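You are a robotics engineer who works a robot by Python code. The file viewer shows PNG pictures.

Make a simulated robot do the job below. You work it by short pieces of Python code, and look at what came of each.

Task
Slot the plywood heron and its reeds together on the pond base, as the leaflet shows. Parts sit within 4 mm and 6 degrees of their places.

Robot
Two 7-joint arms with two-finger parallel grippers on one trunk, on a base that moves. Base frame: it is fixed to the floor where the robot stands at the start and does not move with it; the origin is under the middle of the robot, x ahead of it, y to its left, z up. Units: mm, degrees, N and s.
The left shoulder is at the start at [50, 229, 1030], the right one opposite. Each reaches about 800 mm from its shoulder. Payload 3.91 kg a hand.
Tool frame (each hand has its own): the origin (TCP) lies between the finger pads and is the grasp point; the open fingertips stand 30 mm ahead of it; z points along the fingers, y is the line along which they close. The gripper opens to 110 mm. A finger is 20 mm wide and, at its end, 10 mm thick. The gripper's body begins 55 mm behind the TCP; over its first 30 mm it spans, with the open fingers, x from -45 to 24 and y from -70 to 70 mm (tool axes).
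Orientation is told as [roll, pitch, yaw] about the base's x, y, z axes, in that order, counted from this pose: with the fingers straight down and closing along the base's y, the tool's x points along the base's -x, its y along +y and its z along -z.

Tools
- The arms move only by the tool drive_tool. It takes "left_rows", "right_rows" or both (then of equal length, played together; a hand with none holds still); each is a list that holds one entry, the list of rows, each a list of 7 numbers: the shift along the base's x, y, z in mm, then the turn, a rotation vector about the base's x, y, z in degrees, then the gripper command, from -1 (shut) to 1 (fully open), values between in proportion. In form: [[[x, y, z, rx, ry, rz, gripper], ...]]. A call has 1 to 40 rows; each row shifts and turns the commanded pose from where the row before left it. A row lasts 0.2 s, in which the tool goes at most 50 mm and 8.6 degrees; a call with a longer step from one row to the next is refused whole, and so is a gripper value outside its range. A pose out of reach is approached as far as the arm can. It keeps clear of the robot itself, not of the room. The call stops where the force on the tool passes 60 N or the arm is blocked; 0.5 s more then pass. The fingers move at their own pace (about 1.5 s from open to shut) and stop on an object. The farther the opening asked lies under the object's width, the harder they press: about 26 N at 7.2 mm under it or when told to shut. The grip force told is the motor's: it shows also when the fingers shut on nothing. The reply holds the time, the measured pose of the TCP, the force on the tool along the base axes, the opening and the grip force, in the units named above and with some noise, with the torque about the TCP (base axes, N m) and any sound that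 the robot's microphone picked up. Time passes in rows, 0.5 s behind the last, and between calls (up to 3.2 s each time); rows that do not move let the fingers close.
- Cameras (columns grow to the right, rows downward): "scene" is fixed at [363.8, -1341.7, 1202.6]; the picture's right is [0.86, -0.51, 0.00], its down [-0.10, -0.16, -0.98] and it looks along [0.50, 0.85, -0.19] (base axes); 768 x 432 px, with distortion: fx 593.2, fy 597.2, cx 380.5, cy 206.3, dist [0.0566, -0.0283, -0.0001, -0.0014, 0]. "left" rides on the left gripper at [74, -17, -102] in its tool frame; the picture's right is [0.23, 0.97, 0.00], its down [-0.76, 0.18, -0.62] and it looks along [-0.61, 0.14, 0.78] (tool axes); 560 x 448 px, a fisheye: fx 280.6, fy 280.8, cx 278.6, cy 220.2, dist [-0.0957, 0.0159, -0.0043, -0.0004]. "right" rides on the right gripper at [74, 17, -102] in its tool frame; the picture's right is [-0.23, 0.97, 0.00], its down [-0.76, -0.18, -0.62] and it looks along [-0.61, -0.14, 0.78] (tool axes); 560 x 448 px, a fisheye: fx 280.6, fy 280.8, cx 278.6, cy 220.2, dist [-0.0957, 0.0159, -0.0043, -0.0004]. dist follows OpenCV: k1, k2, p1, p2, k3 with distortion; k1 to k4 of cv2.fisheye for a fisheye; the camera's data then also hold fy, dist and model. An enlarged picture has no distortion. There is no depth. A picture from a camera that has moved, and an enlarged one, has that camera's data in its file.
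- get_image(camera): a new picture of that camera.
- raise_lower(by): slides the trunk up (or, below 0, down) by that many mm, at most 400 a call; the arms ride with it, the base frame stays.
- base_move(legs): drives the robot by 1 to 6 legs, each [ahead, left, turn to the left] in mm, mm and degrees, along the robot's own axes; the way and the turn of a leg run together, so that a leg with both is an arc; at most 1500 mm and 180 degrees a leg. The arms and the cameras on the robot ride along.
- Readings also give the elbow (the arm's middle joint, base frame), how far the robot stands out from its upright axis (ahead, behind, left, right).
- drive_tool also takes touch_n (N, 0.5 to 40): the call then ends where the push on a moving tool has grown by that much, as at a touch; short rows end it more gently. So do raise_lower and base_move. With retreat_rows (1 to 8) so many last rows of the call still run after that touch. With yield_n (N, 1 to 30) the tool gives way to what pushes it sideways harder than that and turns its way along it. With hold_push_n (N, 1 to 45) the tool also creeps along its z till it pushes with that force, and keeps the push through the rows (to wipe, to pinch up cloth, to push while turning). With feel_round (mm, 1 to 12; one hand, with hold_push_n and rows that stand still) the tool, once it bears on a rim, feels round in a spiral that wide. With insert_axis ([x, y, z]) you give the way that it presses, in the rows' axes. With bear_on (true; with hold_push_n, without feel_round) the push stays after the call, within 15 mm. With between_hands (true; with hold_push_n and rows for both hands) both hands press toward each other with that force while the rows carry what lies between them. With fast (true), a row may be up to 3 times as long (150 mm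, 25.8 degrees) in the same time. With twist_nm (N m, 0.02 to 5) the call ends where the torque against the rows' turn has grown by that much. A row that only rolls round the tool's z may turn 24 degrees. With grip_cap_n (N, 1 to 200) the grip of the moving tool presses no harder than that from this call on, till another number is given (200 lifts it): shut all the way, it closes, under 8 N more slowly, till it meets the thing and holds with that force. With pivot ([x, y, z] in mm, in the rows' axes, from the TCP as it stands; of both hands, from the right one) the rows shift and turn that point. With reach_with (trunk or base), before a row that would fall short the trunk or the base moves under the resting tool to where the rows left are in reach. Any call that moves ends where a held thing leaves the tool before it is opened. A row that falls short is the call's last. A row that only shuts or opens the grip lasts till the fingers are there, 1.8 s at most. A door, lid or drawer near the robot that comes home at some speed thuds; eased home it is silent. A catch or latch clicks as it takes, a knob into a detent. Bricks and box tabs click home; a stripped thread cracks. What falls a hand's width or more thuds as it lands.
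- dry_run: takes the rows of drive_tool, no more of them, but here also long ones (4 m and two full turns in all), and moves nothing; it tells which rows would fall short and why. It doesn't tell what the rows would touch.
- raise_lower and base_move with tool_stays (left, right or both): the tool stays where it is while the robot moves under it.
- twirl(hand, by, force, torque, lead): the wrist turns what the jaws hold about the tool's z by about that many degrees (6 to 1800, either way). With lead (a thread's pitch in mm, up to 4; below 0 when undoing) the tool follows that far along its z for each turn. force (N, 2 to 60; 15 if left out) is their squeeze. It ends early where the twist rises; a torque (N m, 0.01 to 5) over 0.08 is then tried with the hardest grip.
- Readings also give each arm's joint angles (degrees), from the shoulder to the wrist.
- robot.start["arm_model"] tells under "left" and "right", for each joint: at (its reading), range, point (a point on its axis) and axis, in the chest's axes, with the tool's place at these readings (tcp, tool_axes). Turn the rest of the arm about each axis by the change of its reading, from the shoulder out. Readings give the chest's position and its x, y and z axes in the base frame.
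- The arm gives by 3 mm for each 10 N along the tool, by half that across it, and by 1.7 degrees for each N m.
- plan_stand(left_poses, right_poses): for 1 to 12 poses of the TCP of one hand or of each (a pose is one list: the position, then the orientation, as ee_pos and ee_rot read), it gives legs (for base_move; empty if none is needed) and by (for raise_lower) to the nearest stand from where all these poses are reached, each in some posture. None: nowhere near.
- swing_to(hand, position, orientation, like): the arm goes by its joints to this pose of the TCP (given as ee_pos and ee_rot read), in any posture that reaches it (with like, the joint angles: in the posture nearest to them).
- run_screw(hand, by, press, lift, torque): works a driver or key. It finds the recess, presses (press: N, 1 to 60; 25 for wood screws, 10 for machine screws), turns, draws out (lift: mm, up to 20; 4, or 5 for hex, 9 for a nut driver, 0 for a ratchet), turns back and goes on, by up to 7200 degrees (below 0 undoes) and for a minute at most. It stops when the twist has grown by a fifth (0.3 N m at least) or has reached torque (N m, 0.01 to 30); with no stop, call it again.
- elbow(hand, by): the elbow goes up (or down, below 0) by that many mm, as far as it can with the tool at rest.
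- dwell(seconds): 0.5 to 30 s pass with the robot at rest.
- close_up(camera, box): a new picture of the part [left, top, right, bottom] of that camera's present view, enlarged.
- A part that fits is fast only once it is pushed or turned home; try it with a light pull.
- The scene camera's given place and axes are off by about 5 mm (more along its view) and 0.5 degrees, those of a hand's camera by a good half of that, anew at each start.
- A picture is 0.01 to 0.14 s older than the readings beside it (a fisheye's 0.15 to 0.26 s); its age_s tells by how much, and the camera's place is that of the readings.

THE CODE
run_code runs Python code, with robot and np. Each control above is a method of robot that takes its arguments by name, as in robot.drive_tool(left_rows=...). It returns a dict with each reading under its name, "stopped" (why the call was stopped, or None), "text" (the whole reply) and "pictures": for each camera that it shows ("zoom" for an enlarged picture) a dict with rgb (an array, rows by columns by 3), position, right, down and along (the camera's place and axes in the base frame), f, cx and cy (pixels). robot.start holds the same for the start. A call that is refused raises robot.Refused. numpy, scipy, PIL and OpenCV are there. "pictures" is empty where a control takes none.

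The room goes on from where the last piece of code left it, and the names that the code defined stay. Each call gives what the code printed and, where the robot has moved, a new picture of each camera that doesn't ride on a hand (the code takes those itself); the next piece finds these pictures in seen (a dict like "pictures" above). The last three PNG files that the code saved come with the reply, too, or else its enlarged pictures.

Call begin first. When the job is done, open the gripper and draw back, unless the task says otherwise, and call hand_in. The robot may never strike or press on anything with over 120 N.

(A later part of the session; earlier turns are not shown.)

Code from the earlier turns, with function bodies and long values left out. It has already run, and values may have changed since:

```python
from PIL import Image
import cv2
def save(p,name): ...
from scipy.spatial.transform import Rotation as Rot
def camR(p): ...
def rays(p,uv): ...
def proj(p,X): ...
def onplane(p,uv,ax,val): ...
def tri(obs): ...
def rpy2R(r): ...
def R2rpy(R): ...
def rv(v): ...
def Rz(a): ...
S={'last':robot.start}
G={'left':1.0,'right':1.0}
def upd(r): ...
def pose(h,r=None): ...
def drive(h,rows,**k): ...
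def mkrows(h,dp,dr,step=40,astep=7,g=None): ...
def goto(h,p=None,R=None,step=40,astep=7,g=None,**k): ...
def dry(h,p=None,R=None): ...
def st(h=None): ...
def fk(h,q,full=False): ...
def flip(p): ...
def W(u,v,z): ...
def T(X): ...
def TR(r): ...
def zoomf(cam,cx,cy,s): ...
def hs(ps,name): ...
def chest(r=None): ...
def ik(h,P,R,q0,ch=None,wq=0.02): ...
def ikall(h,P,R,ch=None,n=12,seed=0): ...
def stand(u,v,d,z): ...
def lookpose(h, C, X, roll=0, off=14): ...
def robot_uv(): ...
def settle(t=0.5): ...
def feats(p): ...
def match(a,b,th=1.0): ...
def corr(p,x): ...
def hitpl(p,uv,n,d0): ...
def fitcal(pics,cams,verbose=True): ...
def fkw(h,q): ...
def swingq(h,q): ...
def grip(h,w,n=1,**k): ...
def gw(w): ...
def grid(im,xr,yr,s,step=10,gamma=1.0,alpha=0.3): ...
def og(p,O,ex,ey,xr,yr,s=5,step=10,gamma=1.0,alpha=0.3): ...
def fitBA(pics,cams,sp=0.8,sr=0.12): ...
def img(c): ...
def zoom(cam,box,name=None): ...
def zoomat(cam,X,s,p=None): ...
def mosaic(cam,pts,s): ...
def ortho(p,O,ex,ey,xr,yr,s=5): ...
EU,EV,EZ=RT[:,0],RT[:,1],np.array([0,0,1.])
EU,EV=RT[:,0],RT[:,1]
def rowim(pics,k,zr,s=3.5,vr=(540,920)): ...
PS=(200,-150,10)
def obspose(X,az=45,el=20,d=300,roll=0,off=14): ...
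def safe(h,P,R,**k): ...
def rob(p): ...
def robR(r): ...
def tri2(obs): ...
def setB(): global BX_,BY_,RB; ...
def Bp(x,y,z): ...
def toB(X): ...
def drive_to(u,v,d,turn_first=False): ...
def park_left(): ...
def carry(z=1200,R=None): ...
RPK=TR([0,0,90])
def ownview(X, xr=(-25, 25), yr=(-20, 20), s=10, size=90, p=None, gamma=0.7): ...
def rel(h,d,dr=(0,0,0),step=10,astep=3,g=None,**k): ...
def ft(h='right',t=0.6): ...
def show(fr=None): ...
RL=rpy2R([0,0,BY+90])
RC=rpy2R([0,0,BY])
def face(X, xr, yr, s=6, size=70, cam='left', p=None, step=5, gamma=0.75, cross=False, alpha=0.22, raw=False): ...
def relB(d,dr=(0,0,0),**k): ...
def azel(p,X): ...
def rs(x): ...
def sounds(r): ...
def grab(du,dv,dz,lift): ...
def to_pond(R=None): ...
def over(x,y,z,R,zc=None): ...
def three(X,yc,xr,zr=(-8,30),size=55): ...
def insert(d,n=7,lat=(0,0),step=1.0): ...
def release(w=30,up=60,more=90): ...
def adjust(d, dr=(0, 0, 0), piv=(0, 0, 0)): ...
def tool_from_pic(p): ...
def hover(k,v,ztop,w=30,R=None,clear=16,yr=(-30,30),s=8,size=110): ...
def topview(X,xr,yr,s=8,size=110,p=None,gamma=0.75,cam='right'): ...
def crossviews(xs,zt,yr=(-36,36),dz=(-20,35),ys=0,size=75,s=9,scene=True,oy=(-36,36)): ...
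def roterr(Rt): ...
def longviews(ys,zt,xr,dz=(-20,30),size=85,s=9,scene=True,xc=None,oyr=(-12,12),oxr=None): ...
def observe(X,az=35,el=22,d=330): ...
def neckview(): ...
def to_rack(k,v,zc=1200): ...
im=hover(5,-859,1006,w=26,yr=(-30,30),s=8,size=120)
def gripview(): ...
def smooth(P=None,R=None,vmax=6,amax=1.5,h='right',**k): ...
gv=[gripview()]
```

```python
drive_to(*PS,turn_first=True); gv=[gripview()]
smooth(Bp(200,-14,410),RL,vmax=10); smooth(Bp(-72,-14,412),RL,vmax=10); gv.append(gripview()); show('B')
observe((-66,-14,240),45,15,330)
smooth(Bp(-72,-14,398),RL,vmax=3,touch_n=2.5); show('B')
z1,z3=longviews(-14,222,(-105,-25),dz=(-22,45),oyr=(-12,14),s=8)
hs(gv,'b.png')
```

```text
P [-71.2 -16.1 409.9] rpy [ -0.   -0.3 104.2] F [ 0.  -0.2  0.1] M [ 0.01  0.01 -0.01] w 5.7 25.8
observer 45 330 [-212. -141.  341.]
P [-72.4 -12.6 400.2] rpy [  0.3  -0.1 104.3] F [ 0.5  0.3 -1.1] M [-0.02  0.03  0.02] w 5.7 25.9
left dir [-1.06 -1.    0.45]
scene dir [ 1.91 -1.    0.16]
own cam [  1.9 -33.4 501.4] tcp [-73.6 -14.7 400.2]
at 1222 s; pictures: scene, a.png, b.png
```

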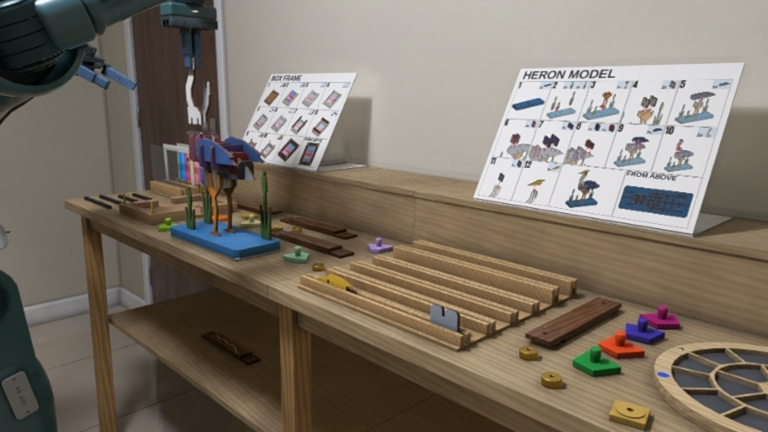

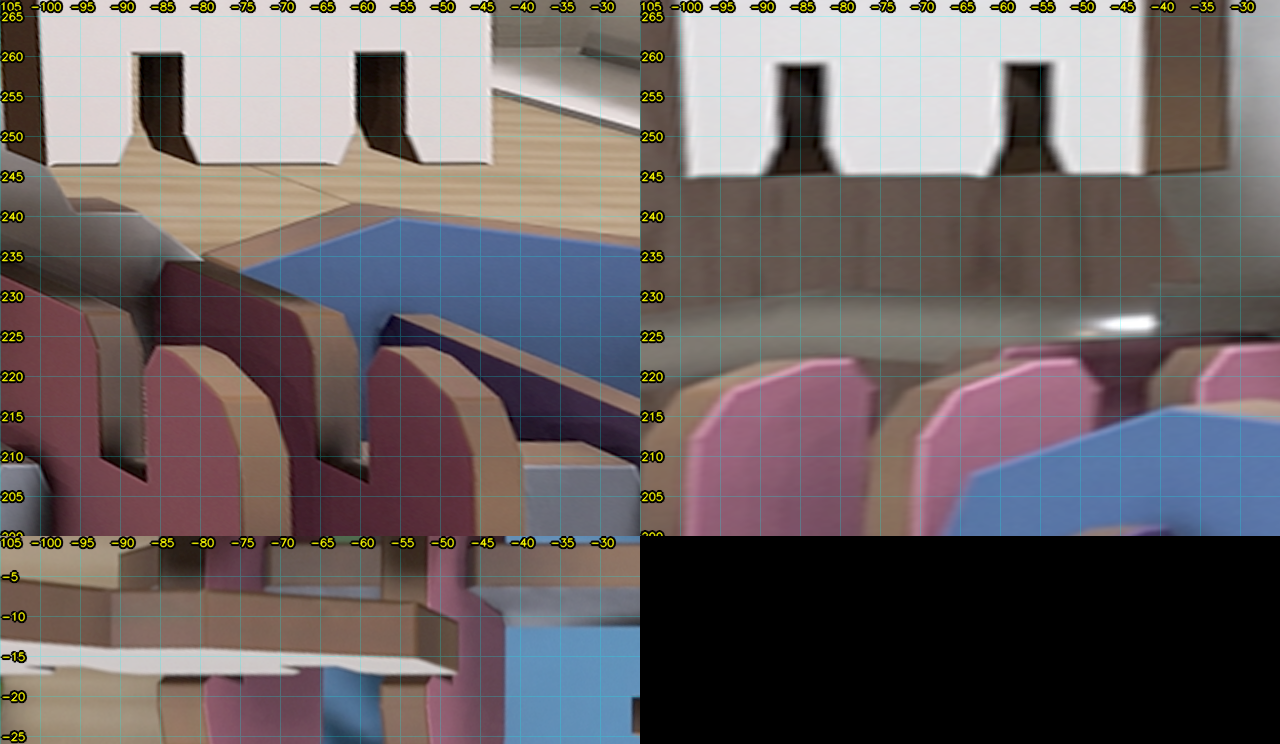

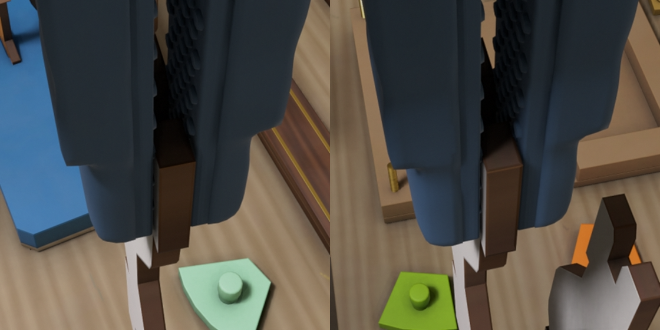

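```python
r=relB([3.1,1.55,-20],step=1.5,touch_n=2.5); show('B')
z1,z3=longviews(-14,222,(-100,-35),dz=(-20,24),oyr=(-10,8),s=9)
```

```text
P [-69.  -12.5 379.9] rpy [  0.3  -0.1 104.3] F [ 0.1 -0.2 -0.2] M [0.01 0.01 0.03] w 5.7 26.2
left dir [-1.04 -1.    0.45]
scene dir [ 1.92 -1.    0.16]
own cam [  6.7 -31.1 482.3] tcp [-68.8 -12.3 381.1]
at 1226 s; pictures: scene, a.png
```

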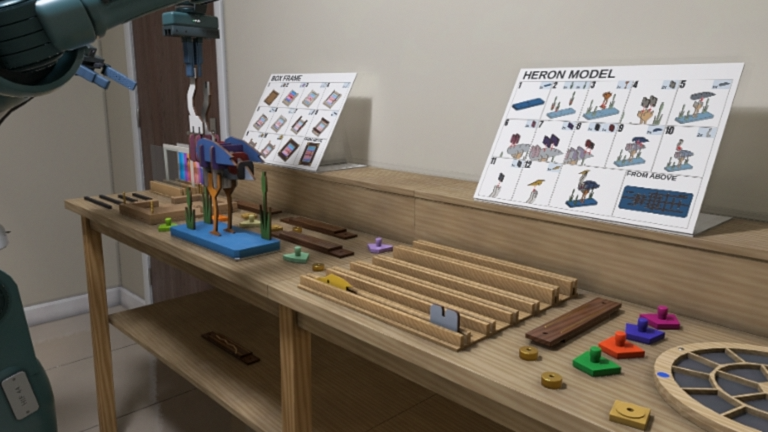

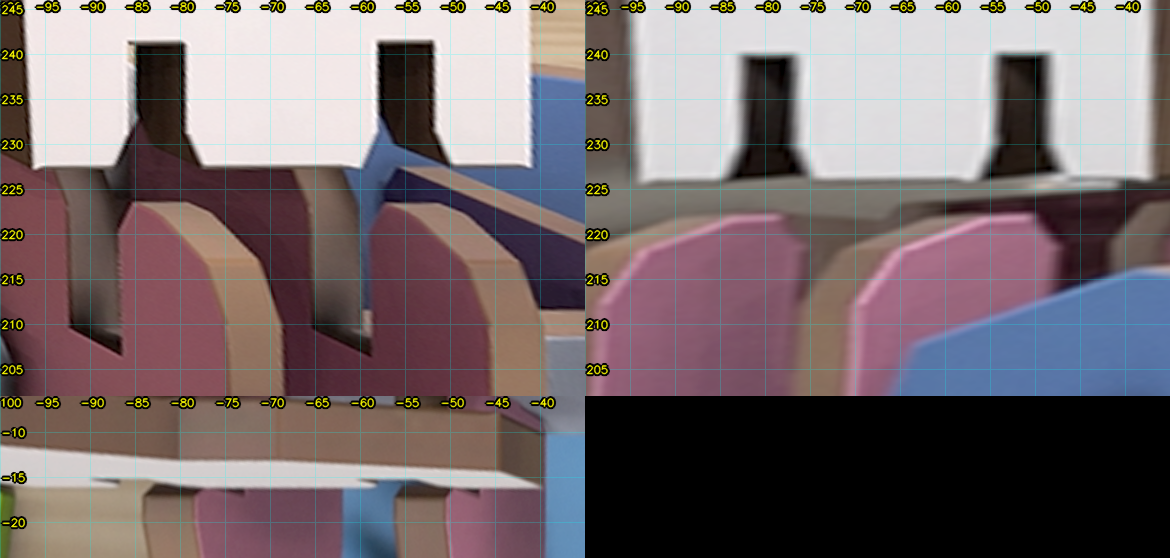

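```python
relB([-0.4,0.6,0])
r=relB([0,0,-14],step=1,touch_n=2.5); show('B')
if not r['stopped']: r=relB([0,-1.0,-21.5],step=1,touch_n=2.5); show('B')
z1,z3=longviews(-14,222,(-100,-30),dz=(-40,16),oyr=(-10,12),s=8)
```

```text
P [-70.8 -11.7 367.5] rpy [  0.3  -0.1 104.3] F [-0.4  0.1 -0.3] M [-0.03  0.02  0.  ] w 5.7 26.0
P [-69.8 -11.1 343.9] rpy [  0.    0.1 104.3] F [ 0.3 -0.2  0.6] M [-0.02  0.05  0.  ] w 5.7 26.1
left dir [-1.06 -1.    0.45]
scene dir [ 1.91 -1.    0.16]
own cam [  4.5 -31.3 446.6] tcp [-70.5 -11.9 345.2]
at 1235 s; pictures: scene, a.png
```

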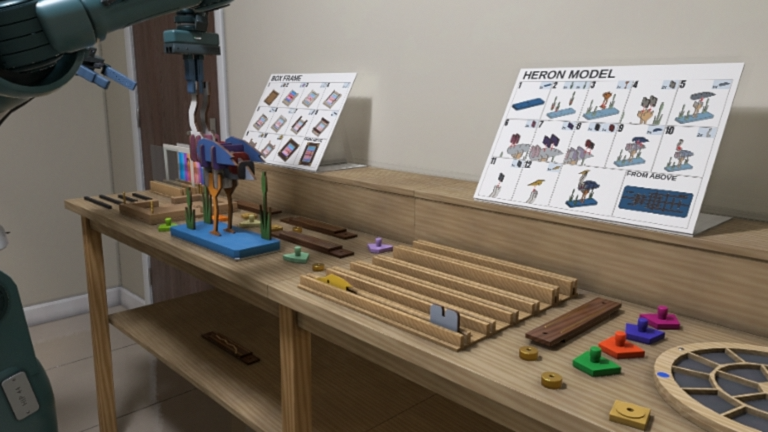

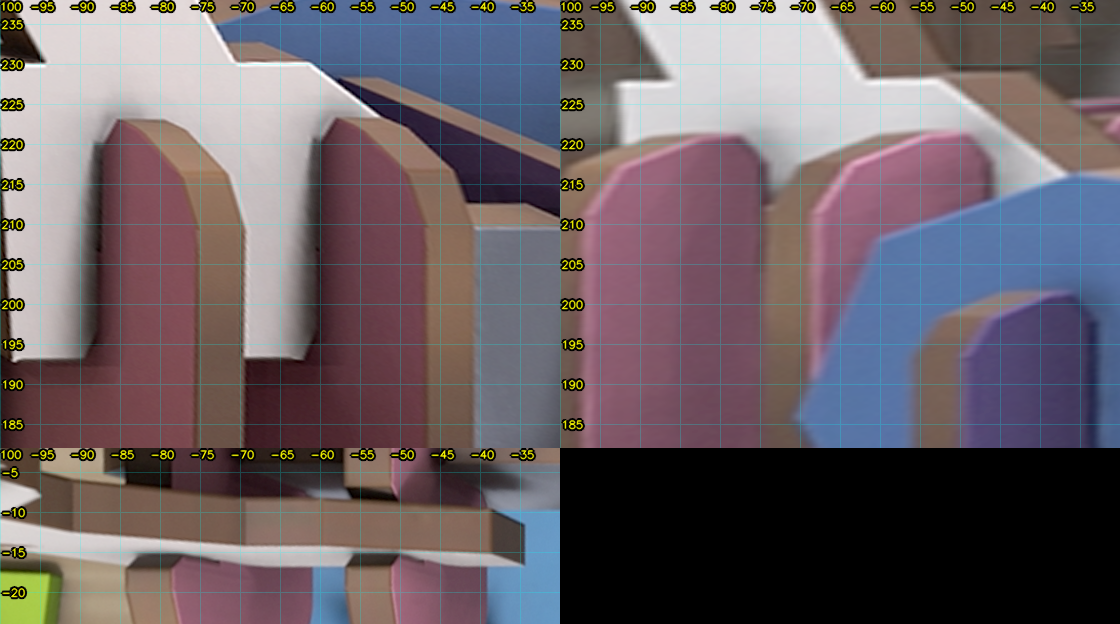

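```python
r=relB([0,-2.3,-0.5],step=0.4,touch_n=2); show('B')
release(18,35,15)
def necktops():
    zs_=zoomat('scene',Bp(-70,0,330),128); zl=zoomat('left',Bp(-70,0,330),90)
    print(azel(zs_,(-70,-17,330)),azel(zl,(-70,-17,330)))
    return [og(z,Bp(0,-17,0),BX_,EZ,(-125,-5),(300,360),6,5,0.8,0.22) for z in (zl,zs_)]
Image.fromarray(np.vstack(necktops())).save('a.png')
smooth(Bp(-125,19,400),RL,vmax=15)
i1,z=topview((-70,0,339),(-100,-40),(-30,30),10,120); print(toB(z['position'])); hs([i1],'b.png')
```

```text
P [-69.8 -12.5 345. ] rpy [ -0.1   0.1 104.3] F [-0.3  0.4 -0.3] M [0.   0.05 0.01] w 5.7 26.2
P [-70.6 -13.4 342.7] rpy [  0.    0.1 104.3] F [ 0.  -1.1 -0.6] M [ 0.03 -0.01  0.02] w 17.7 0.1
[ 1.92 -1.    0.  ] [-1.03 -1.   -0.01]
[-50.29  -2.09 503.36]
at 1243 s; pictures: scene, a.png, b.png
```

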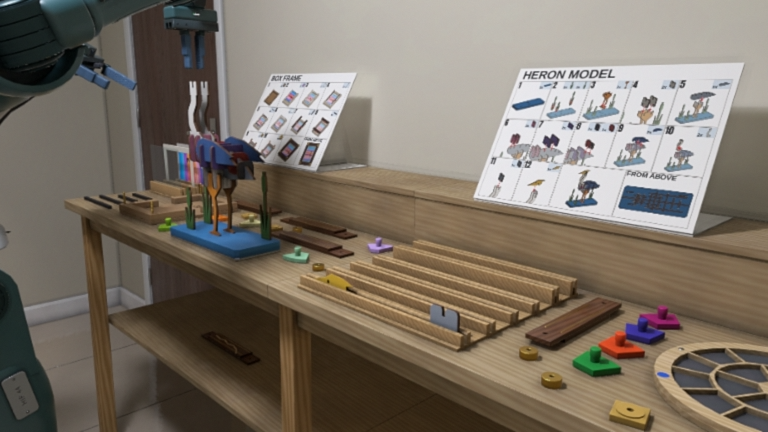

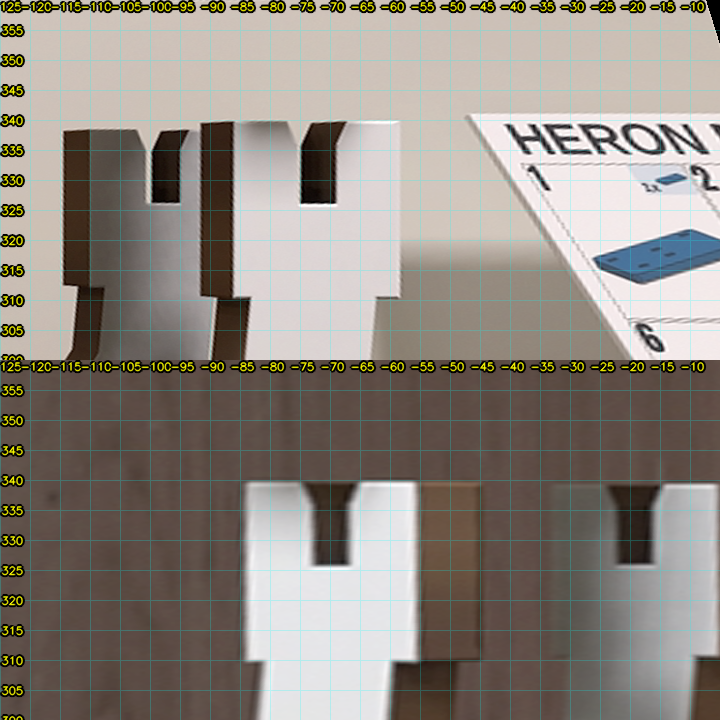

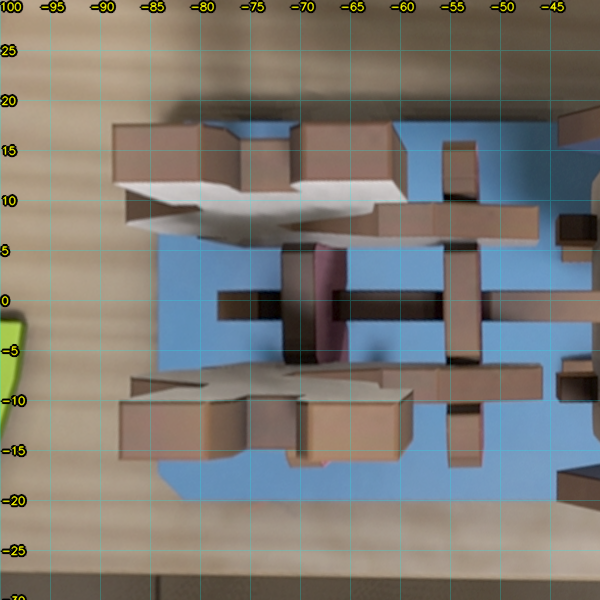

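```python
safe('right',Bp(190,0,405),RL,step=30); safe('right',Bp(215,-20,345),RL)
to_rack(1,-868,1215); im=hover(1,-868,901.5,w=26,yr=(-35,35),s=8,size=130); hs([im],'a.png')
```

```text
P [ 661.7 -865.9  950.4] rpy [ -0.4  -0.3 103.2] F [ 0.3  0.  -0.4] M [0. 0. 0.] w 25.6 0.2
[ 660.04 -867.11  951.95]
at 1260 s; pictures: scene, a.png
```

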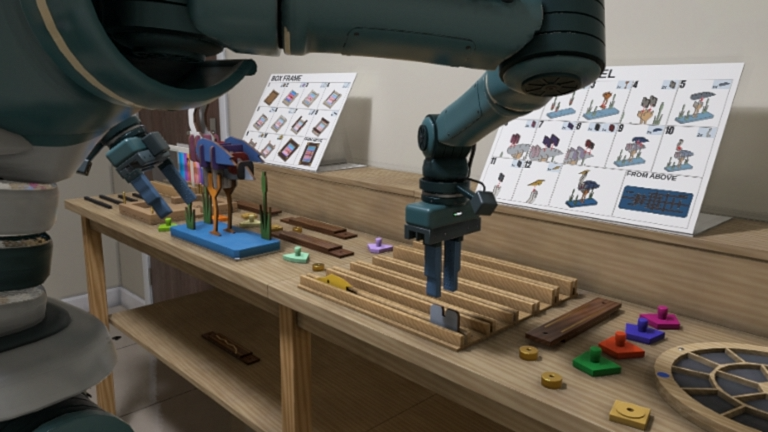

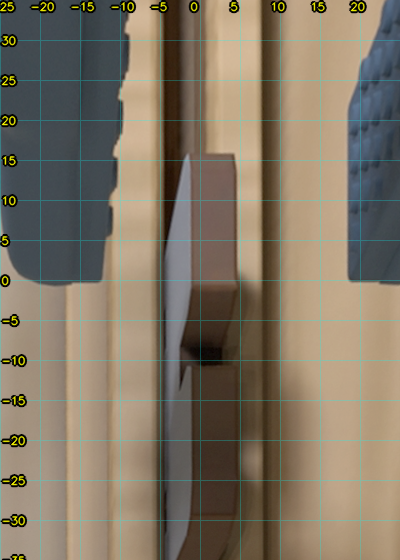

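```python
e=roterr(RPK)@RB.T; rel('right',W(1.5,-4.5,-10),e,step=3); show()
z=zoomat('scene',W(660,-870,905),128)
i1=og(z,W(659.5,0,0),-EV,EZ,(835,910),(865,935),8,5,0.8,0.22)
P,_=pose('right'); z=zoomat('right',np.array([P[0],P[1],901.5]),130); P,_=tool_from_pic(z); print(T(P))
im,z=ownview(np.array([P[0],P[1],901.5]),(-25,25),(-35,35),8,p=z)
hs([i1,im],'a.png')
```

```text
P [ 662.1 -871.5  940. ] rpy [  0.    0.2 103.2] F [ 0.1  0.1 -0.2] M [0.05 0.03 0.03] w 25.6 0.1
[ 661.43 -872.71  940.41]
at 1262 s; pictures: scene, a.png
```

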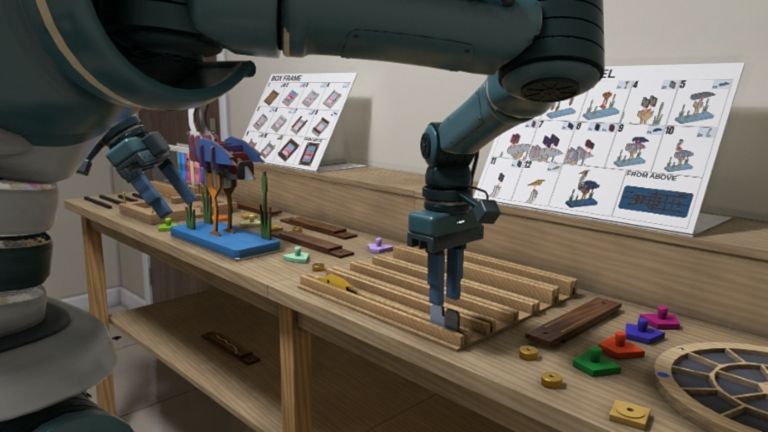

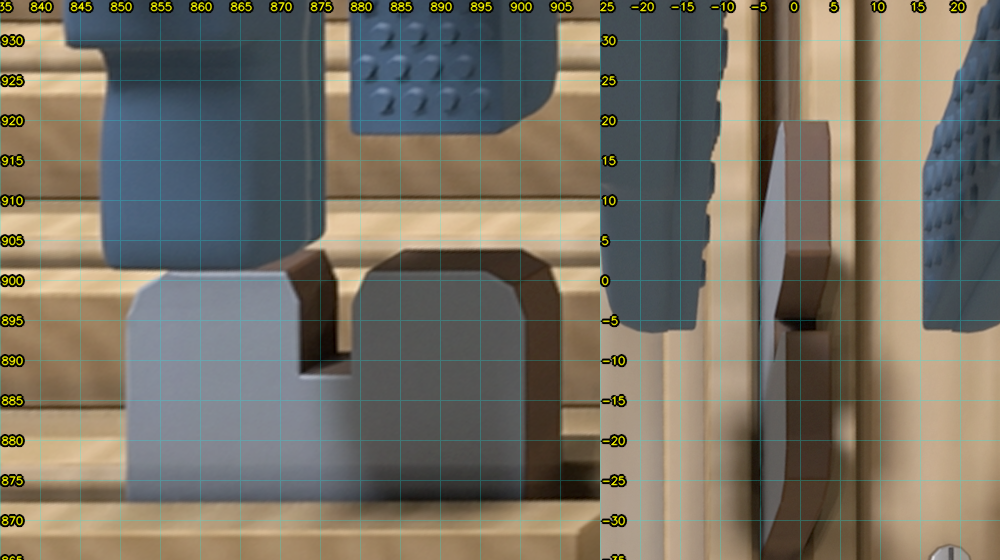

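```python
rel('right',W(0.8,-1.1,0)); r=rel('right',[0,0,-24.5],step=3,touch_n=4)
grip('right',12); grip('right',0); show(); S['grabP']=T(pose('right')[0]); gp=S['grabP']
gv=[gripview()]
r=rel('right',[0,0,25],step=1.5,touch_n=5); show()
smooth(pose('right')[0]+[0,0,150],vmax=6); gv.append(gripview())
smooth(rob([400,-400,1200]),robR([0,0,70]),vmax=8); gv.append(gripview())
drive_to(*PS,turn_first=True); gv.append(gripview())
hs(gv,'b.png')
smooth(Bp(200,0,435),RC,vmax=10,amax=3); smooth(Bp(-72.5,0.5,430),RC,vmax=10); show('B')
observe((-72,0,345),55,8,320)
smooth(Bp(-72.5,0.5,339.5+10+gp[2]-857),RC,vmax=3,touch_n=2.5); show('B')
z1,z3=crossviews(-72.5,339.5,yr=(-30,30),dz=(-18,45),oy=(-28,28),s=8,size=80)
```

```text
P [ 664.  -873.2  916.6] rpy [  0.    0.2 103.6] F [-0.6  0.6  0.1] M [ 0.01  0.01 -0.01] w 5.7 26.0
P [ 663.3 -872.7  940.7] rpy [  0.    0.2 103.6] F [ 0.3 -0.2 -0.5] M [ 0.01  0.01 -0.01] w 5.7 26.1
P [-72.2   1.5 428.6] rpy [ 0.1  0.  14.2] F [ 0.6  0.  -0.8] M [ 0.02  0.01 -0.03] w 5.7 25.8
observer 55 320 [-239. -100.  420.]
P [-73.7   1.2 409.3] rpy [ 0.1  0.  14.2] F [ 0.1 -0.8 -0.4] M [ 0.03  0.01 -0.04] w 5.7 26.3
left dir [-1.   -0.71  0.17]
scene dir [ 1.   -0.53 -0.01]
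own cam [-91.3 -75.8 511.8] tcp [-72.1  -0.4 410.7]
at 1317 s; pictures: scene, b.png, a.png
```

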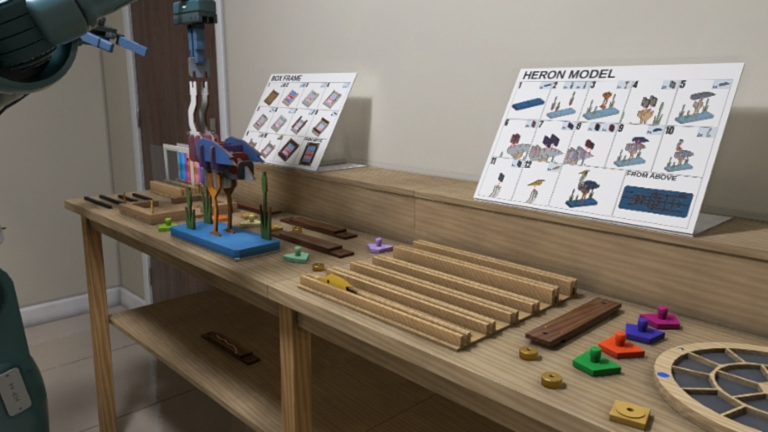

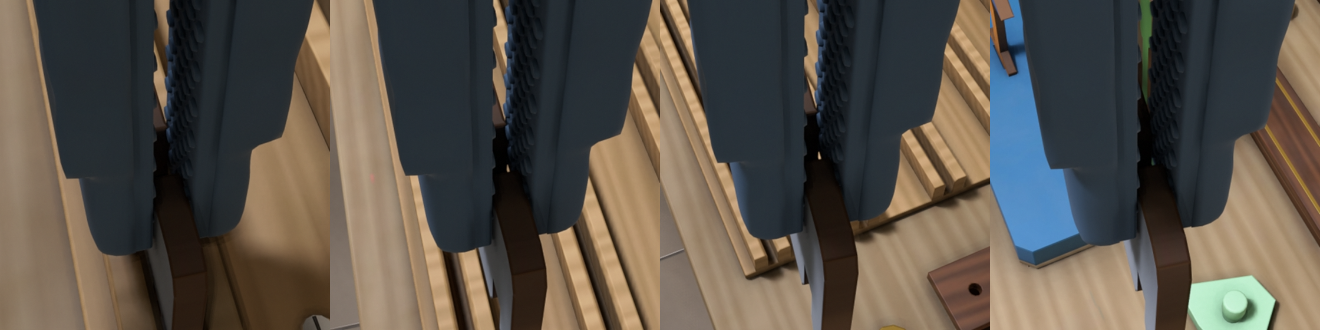

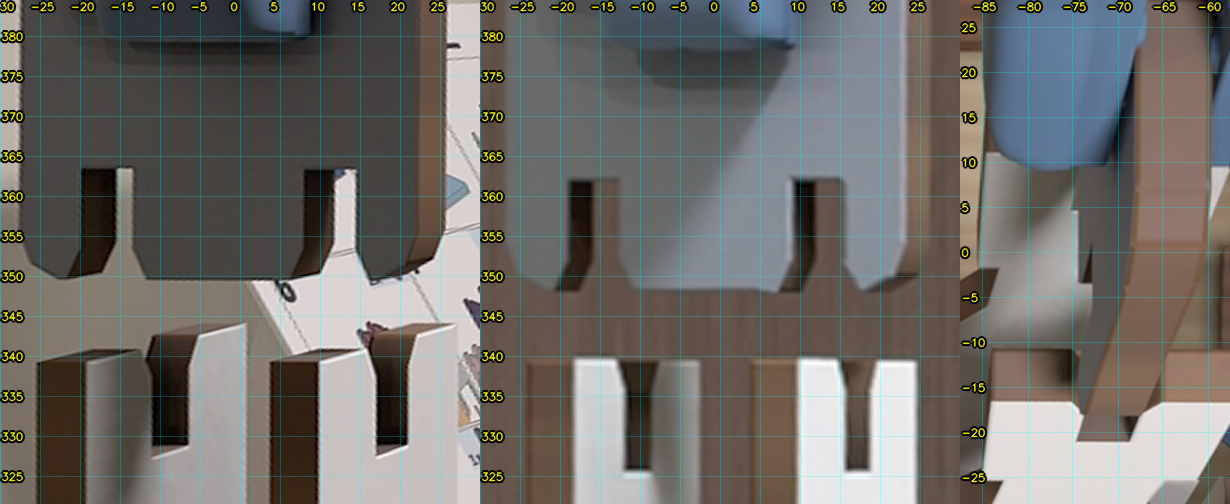

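```python
adjust((1.9,-1.45,-6.5),(-0.4,0,0),(0,0,-60))
z1,z3=crossviews(-72.5,339.5,yr=(-28,28),dz=(-18,26),oy=(-24,14),s=9,size=70)
```

```text
P [-71.2  -0.2 401.6] rpy [-0.2  0.4 14.3] F [-1.1 -0.2 -0.3] M [-0.04  0.    0.  ] w 5.7 26.3
left dir [-1.   -0.71  0.17]
scene dir [ 1.   -0.53 -0.01]
own cam [-91.5 -75.6 504.6] tcp [-71.7  -0.5 403.4]
at 1319 s; pictures: scene, a.png
```

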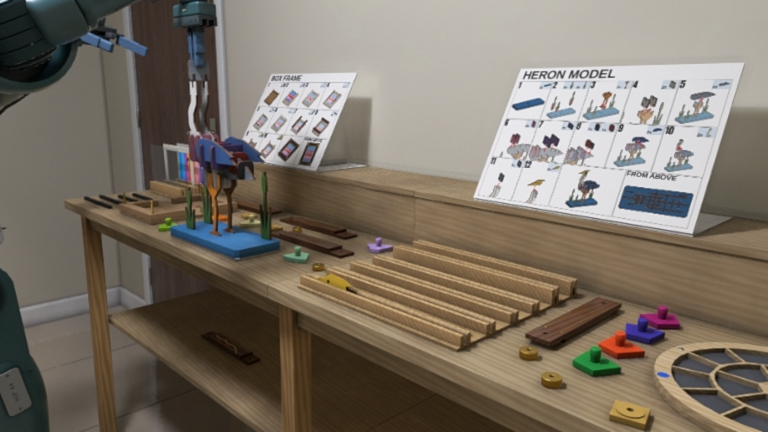

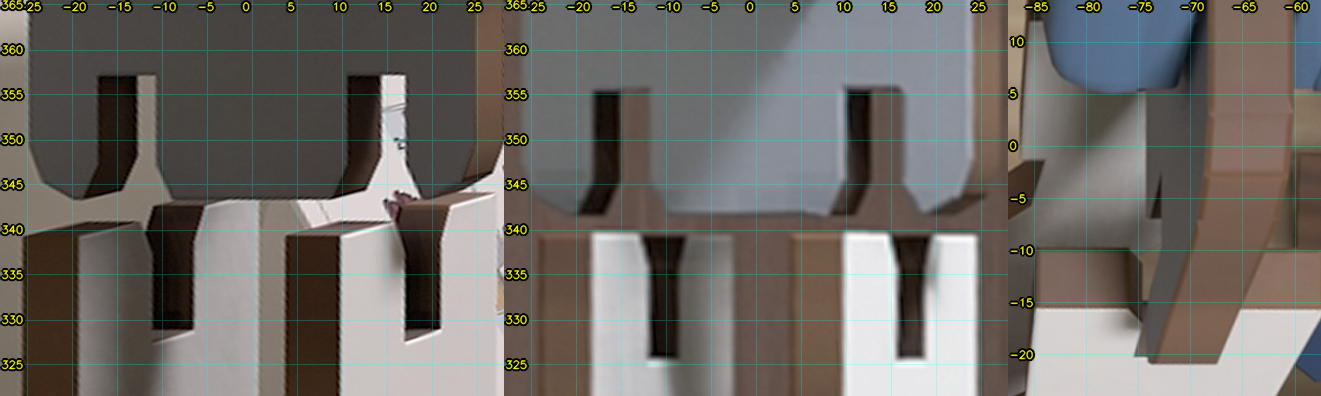

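```python
insert(30,n=2,step=0.8)
z1,z3=crossviews(-72.5,339.5,yr=(-32,32),dz=(-34,22),oy=(-24,14),s=8,size=80)
```

```text
sank 28.8 []
P [-70.9   0.  372.8] rpy [-0.2  0.4 14.3] F [-0.6  0.4 -0.2] M [-0.   -0.01 -0.01] w 5.7 25.4
left dir [-1.   -0.71  0.17]
scene dir [ 1.   -0.53 -0.01]
own cam [-90.1 -75.9 474.6] tcp [-70.2  -1.  373.3]
at 1327 s; pictures: scene, a.png
```

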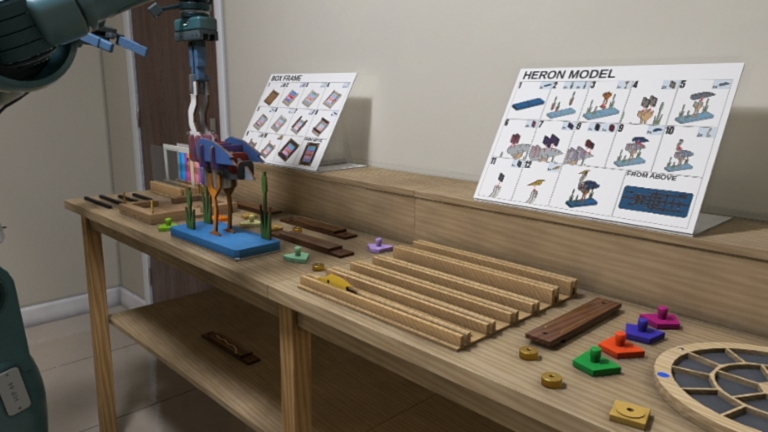

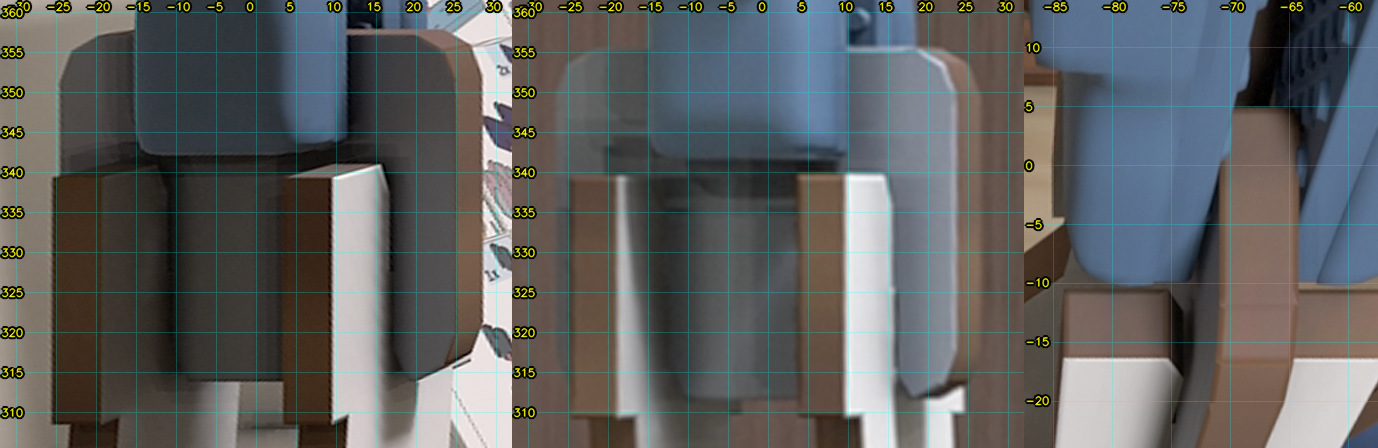

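```python
release(18,25,15)
smooth(Bp(190,0,420),RC,vmax=25); safe('right',Bp(215,-20,345),RL)
to_rack(1,-613,1215); im=hover(1,-613,892,w=26,yr=(-50,30),s=7,size=150)
z=zoomat('scene',W(660,-620,900),128)
i1=og(z,W(659.5,0,0),-EV,EZ,(555,690),(860,940),7,5,0.8,0.22)
hs([i1,im],'a.png')
```

```text
P [-70.9   0.  372.8] rpy [-0.2  0.4 14.3] F [-0.6  0.5  0.2] M [-0.03 -0.03 -0.02] w 17.8 0.2
P [ 662.6 -613.7  938.5] rpy [  0.3  -0.3 103.3] F [ 0.4 -0.2 -0.1] M [-0.02 -0.01 -0.01] w 25.5 0.1
[ 661.28 -614.4   938.37]
at 1350 s; pictures: scene, a.png
```

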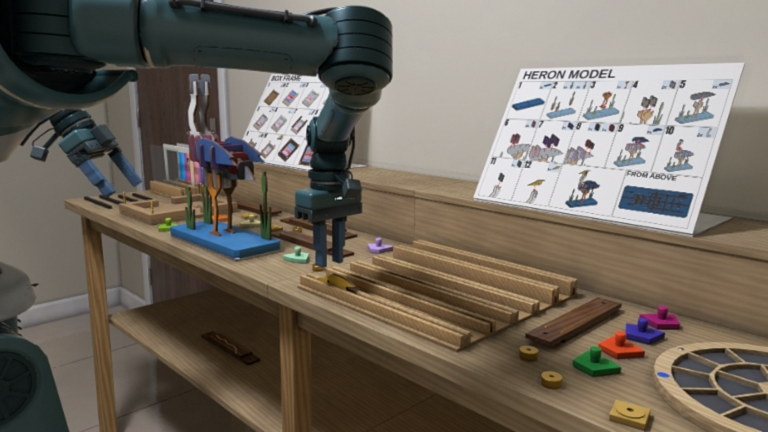

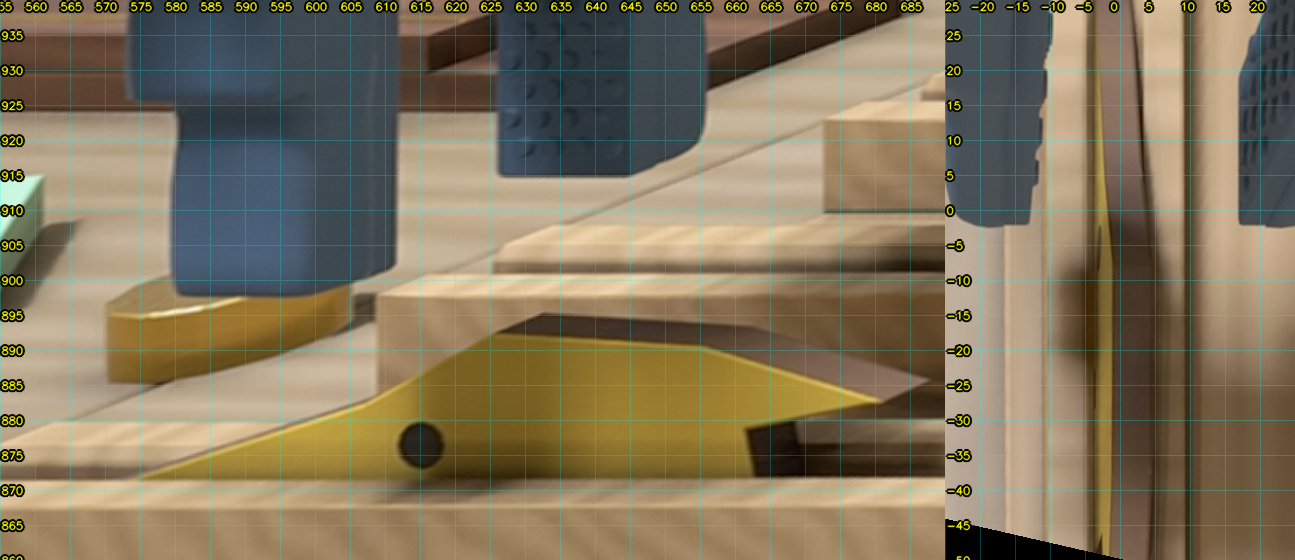

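```python
z=zoom('scene',[500,160,580,205]); print(z['rgb'].shape)
im=z['rgb'][120:300,200:520]; im=cv2.resize(im,None,fx=3,fy=3,interpolation=cv2.INTER_CUBIC); Image.fromarray(im).save('a.png')
```

```text
(435, 768, 3)
at 1350 s; pictures: a.png
```

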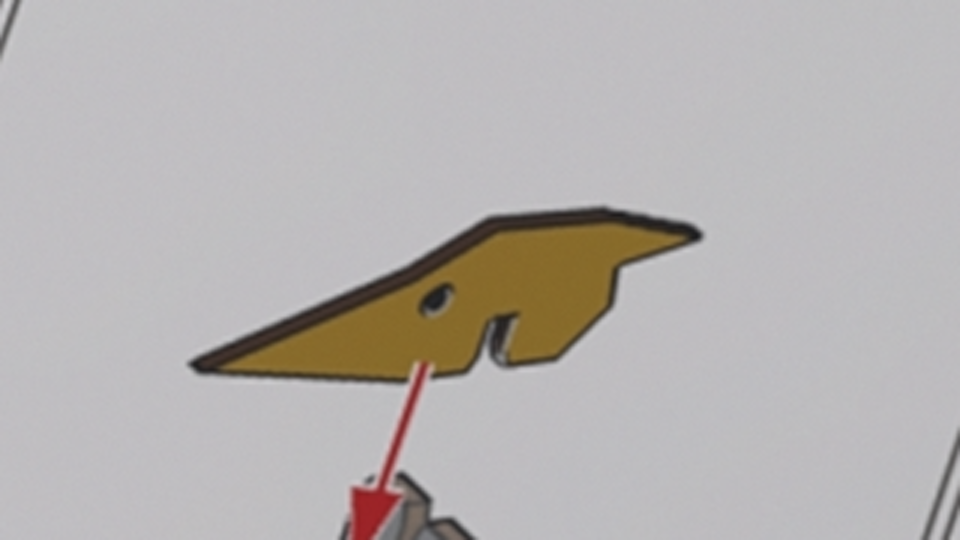

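```python
e=roterr(RPK)@RB.T
rel('right',W(1.6,-0.5,0),e); r=rel('right',[0,0,-31.5],step=3,touch_n=4)
grip('right',12); grip('right',0); show(); S['grabP']=T(pose('right')[0]); gp=S['grabP']
gv=[gripview()]
r=rel('right',[0,0,25],step=1.5,touch_n=5); show()
smooth(pose('right')[0]+[0,0,150],vmax=6); gv.append(gripview())
smooth(rob([400,-400,1200]),robR([0,0,70]),vmax=8); gv.append(gripview())
drive_to(*PS,turn_first=True); gv.append(gripview())
hs(gv,'b.png')
smooth(Bp(215,0,440),RL,vmax=10,amax=3); smooth(Bp(-88,0.5,440),RL,vmax=10); show('B')
observe((-72,0,360),50,8,330)
smooth(Bp(-88,0.5,355.5+10+gp[2]-857),RL,vmax=3,touch_n=2.5); show('B')
z1,z3=longviews(0,355.5,(-112,-36),dz=(-18,45),oyr=(-12,12),s=8,oxr=(-100,-36))
```

```text
P [ 663.  -614.9  904.3] rpy [ -0.3   0.1 103.8] F [-1.1 -0.4  0.2] M [-0.02  0.05 -0.03] w 5.0 25.7
P [ 663.  -614.1  932. ] rpy [ -0.3   0.1 103.8] F [-0.3  0.5  0.1] M [ 0.01 -0.01  0.01] w 5.0 26.4
P [-86.7   0.2 438.9] rpy [ -0.5  -0.1 104.3] F [-0.2 -0.7 -0.7] M [ 0.   -0.03  0.02] w 5.0 26.0
observer 50 330 [-237. -120.  437.]
P [-88.    1.3 412. ] rpy [  0.2  -0.  104.3] F [ 0.3 -0.3  1.3] M [0.01 0.04 0.  ] w 5.0 25.7
left dir [-1.23 -1.    0.21]
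scene dir [ 1.89 -1.   -0.04]
own cam [-12.  -19.4 515. ] tcp [-87.5  -0.4 413.9]
at 1402 s; pictures: scene, b.png, a.png
```

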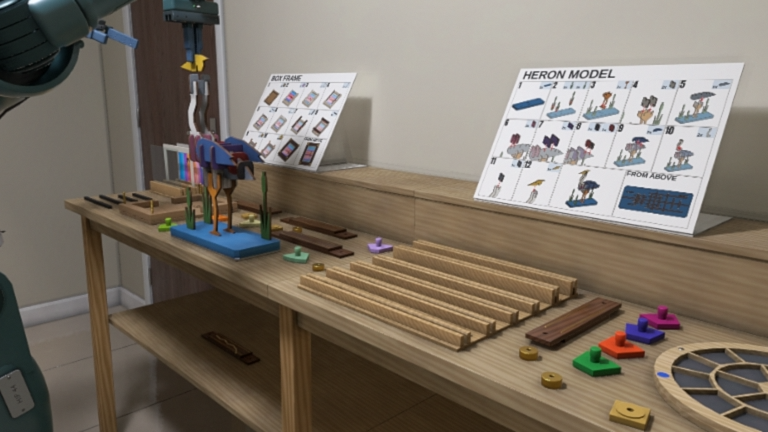

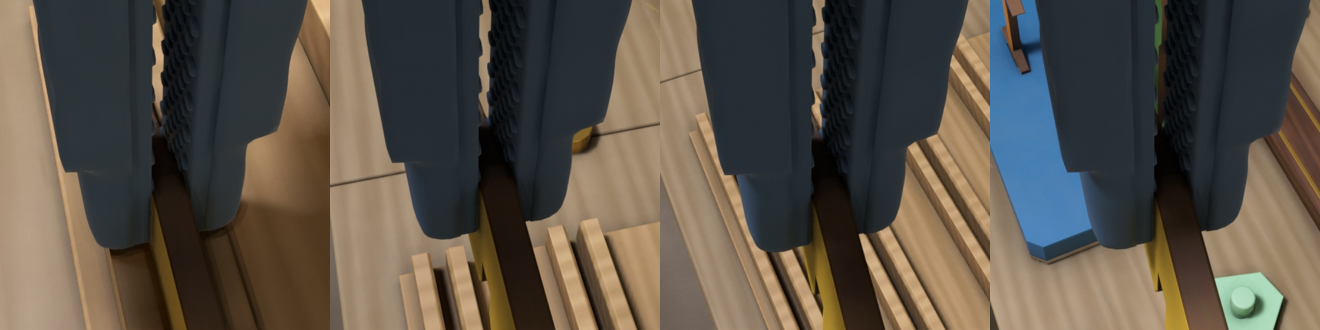

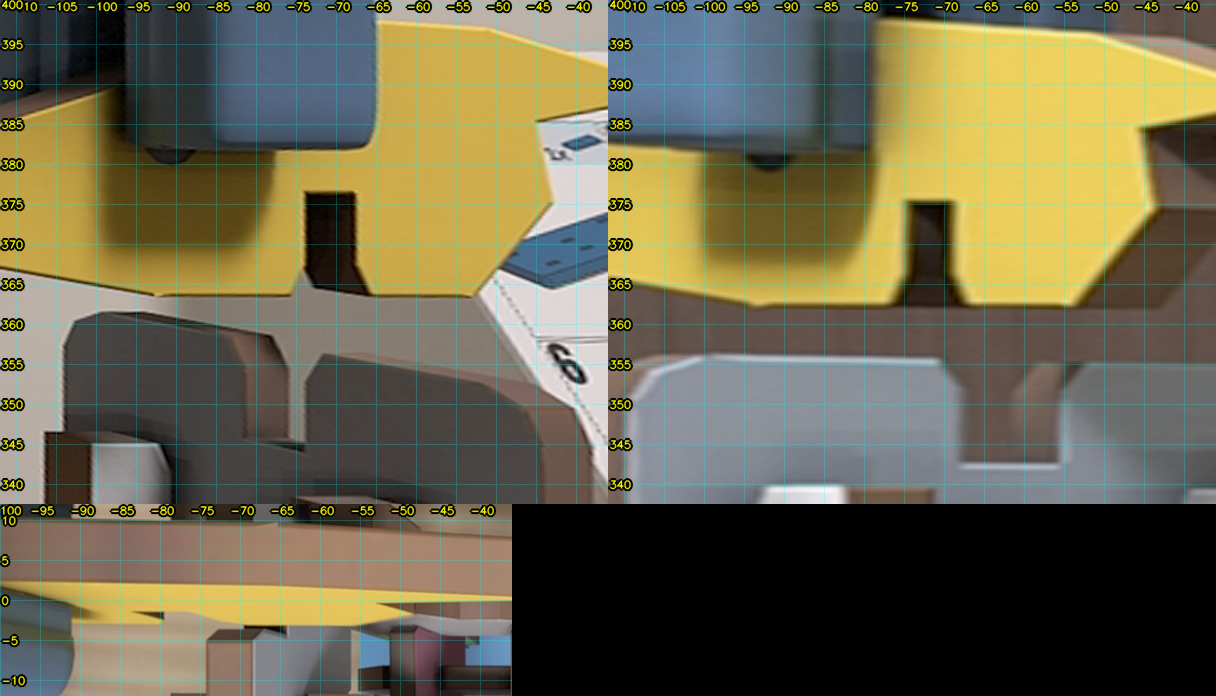

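```python
insert(32.5,n=2,lat=(0.4,0.55),step=0.85)
z1,z3=longviews(0,355.5,(-112,-36),dz=(-35,22),oyr=(-12,12),s=8,oxr=(-100,-36))
```

```text
sank 31.5 []
P [-87.8   1.5 380.5] rpy [  0.2  -0.  104.3] F [ 0.3 -0.3 -0.5] M [-0.02  0.01  0.  ] w 5.0 26.2
left dir [-1.23 -1.    0.21]
scene dir [ 1.89 -1.   -0.04]
own cam [-11.7 -18.7 482.8] tcp [-87.2   0.3 381.7]
at 1411 s; pictures: scene, a.png
```

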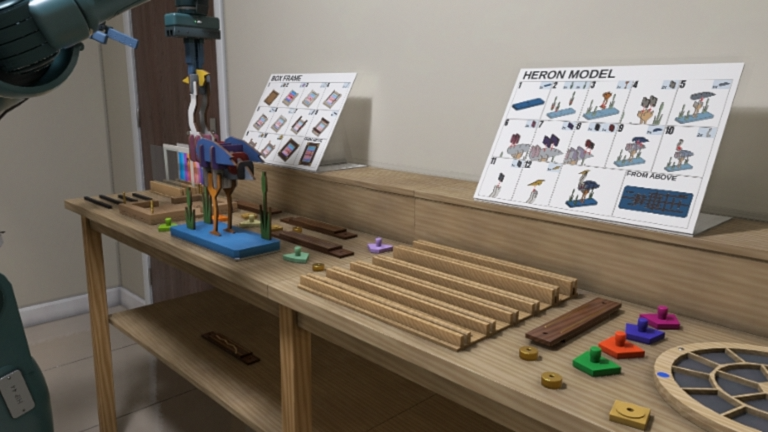

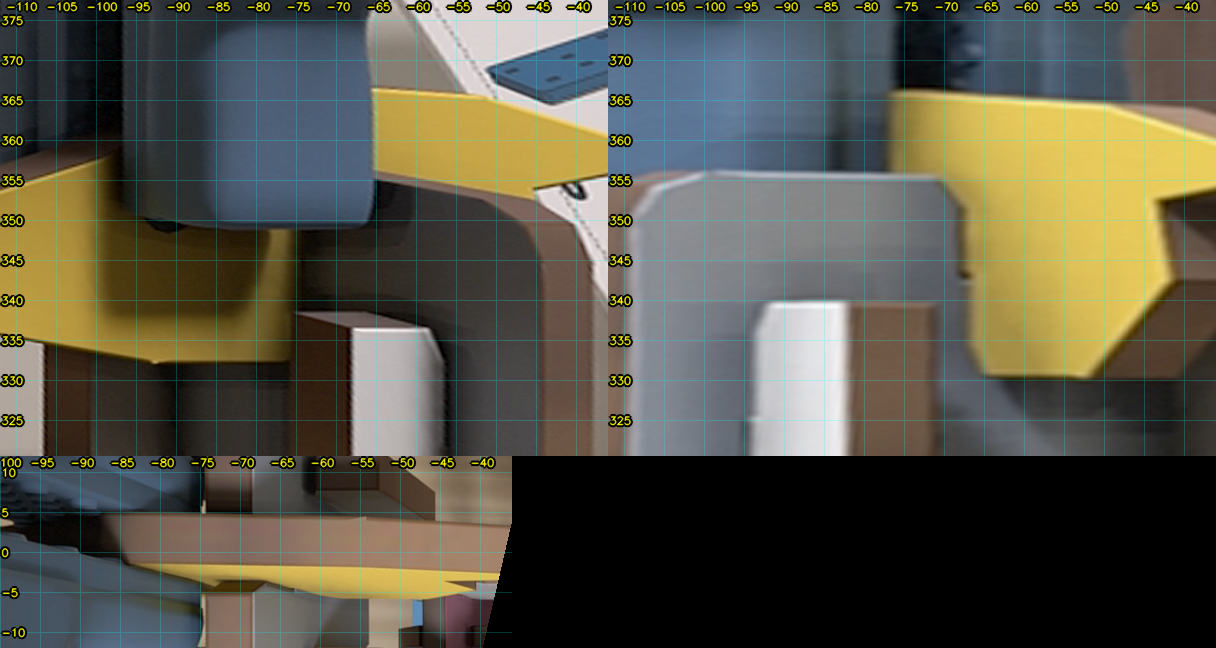

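```python
r=relB([0,-0.2,-1.1],step=0.3,touch_n=2); show('B')
release(24,30,15)
smooth(Bp(215,0,440),RL,vmax=25); safe('right',Bp(260,-60,345),RL); settle(3)
zs_=[zoomat('scene',Bp(x,0,z),128) for z in (20,90,160,230,300,360) for x in (-90,70)]
i1=og(zs_,Bp(0,-3,0),BX_,EZ,(-170,170),(-30,385),2.2,20,0.8,0.15)
observe((-10,0,200),42,8,370)
p=img('left'); zl=[zoomat('left',Bp(x,0,z),110,p) for z in (20,110,200,280,350) for x in (-110,0,100)]
i2=og(zl,Bp(0,-3,0),BX_,EZ,(-170,170),(-30,385),2.2,20,0.8,0.15)
hs([i2,i1],'a.png')
```

```text
P [-87.    1.3 380.3] rpy [  0.2  -0.  104.3] F [-0.   0.7  0.2] M [ 0.01 -0.01  0.02] w 5.0 26.5
P [-89.2  -0.2 378.9] rpy [  0.2  -0.  104.3] F [ 0.5  1.  -0.5] M [0.   0.02 0.03] w 24.1 0.0
observer 45 355 [-182. -151.  280.]
at 1428 s; pictures: scene, a.png
```

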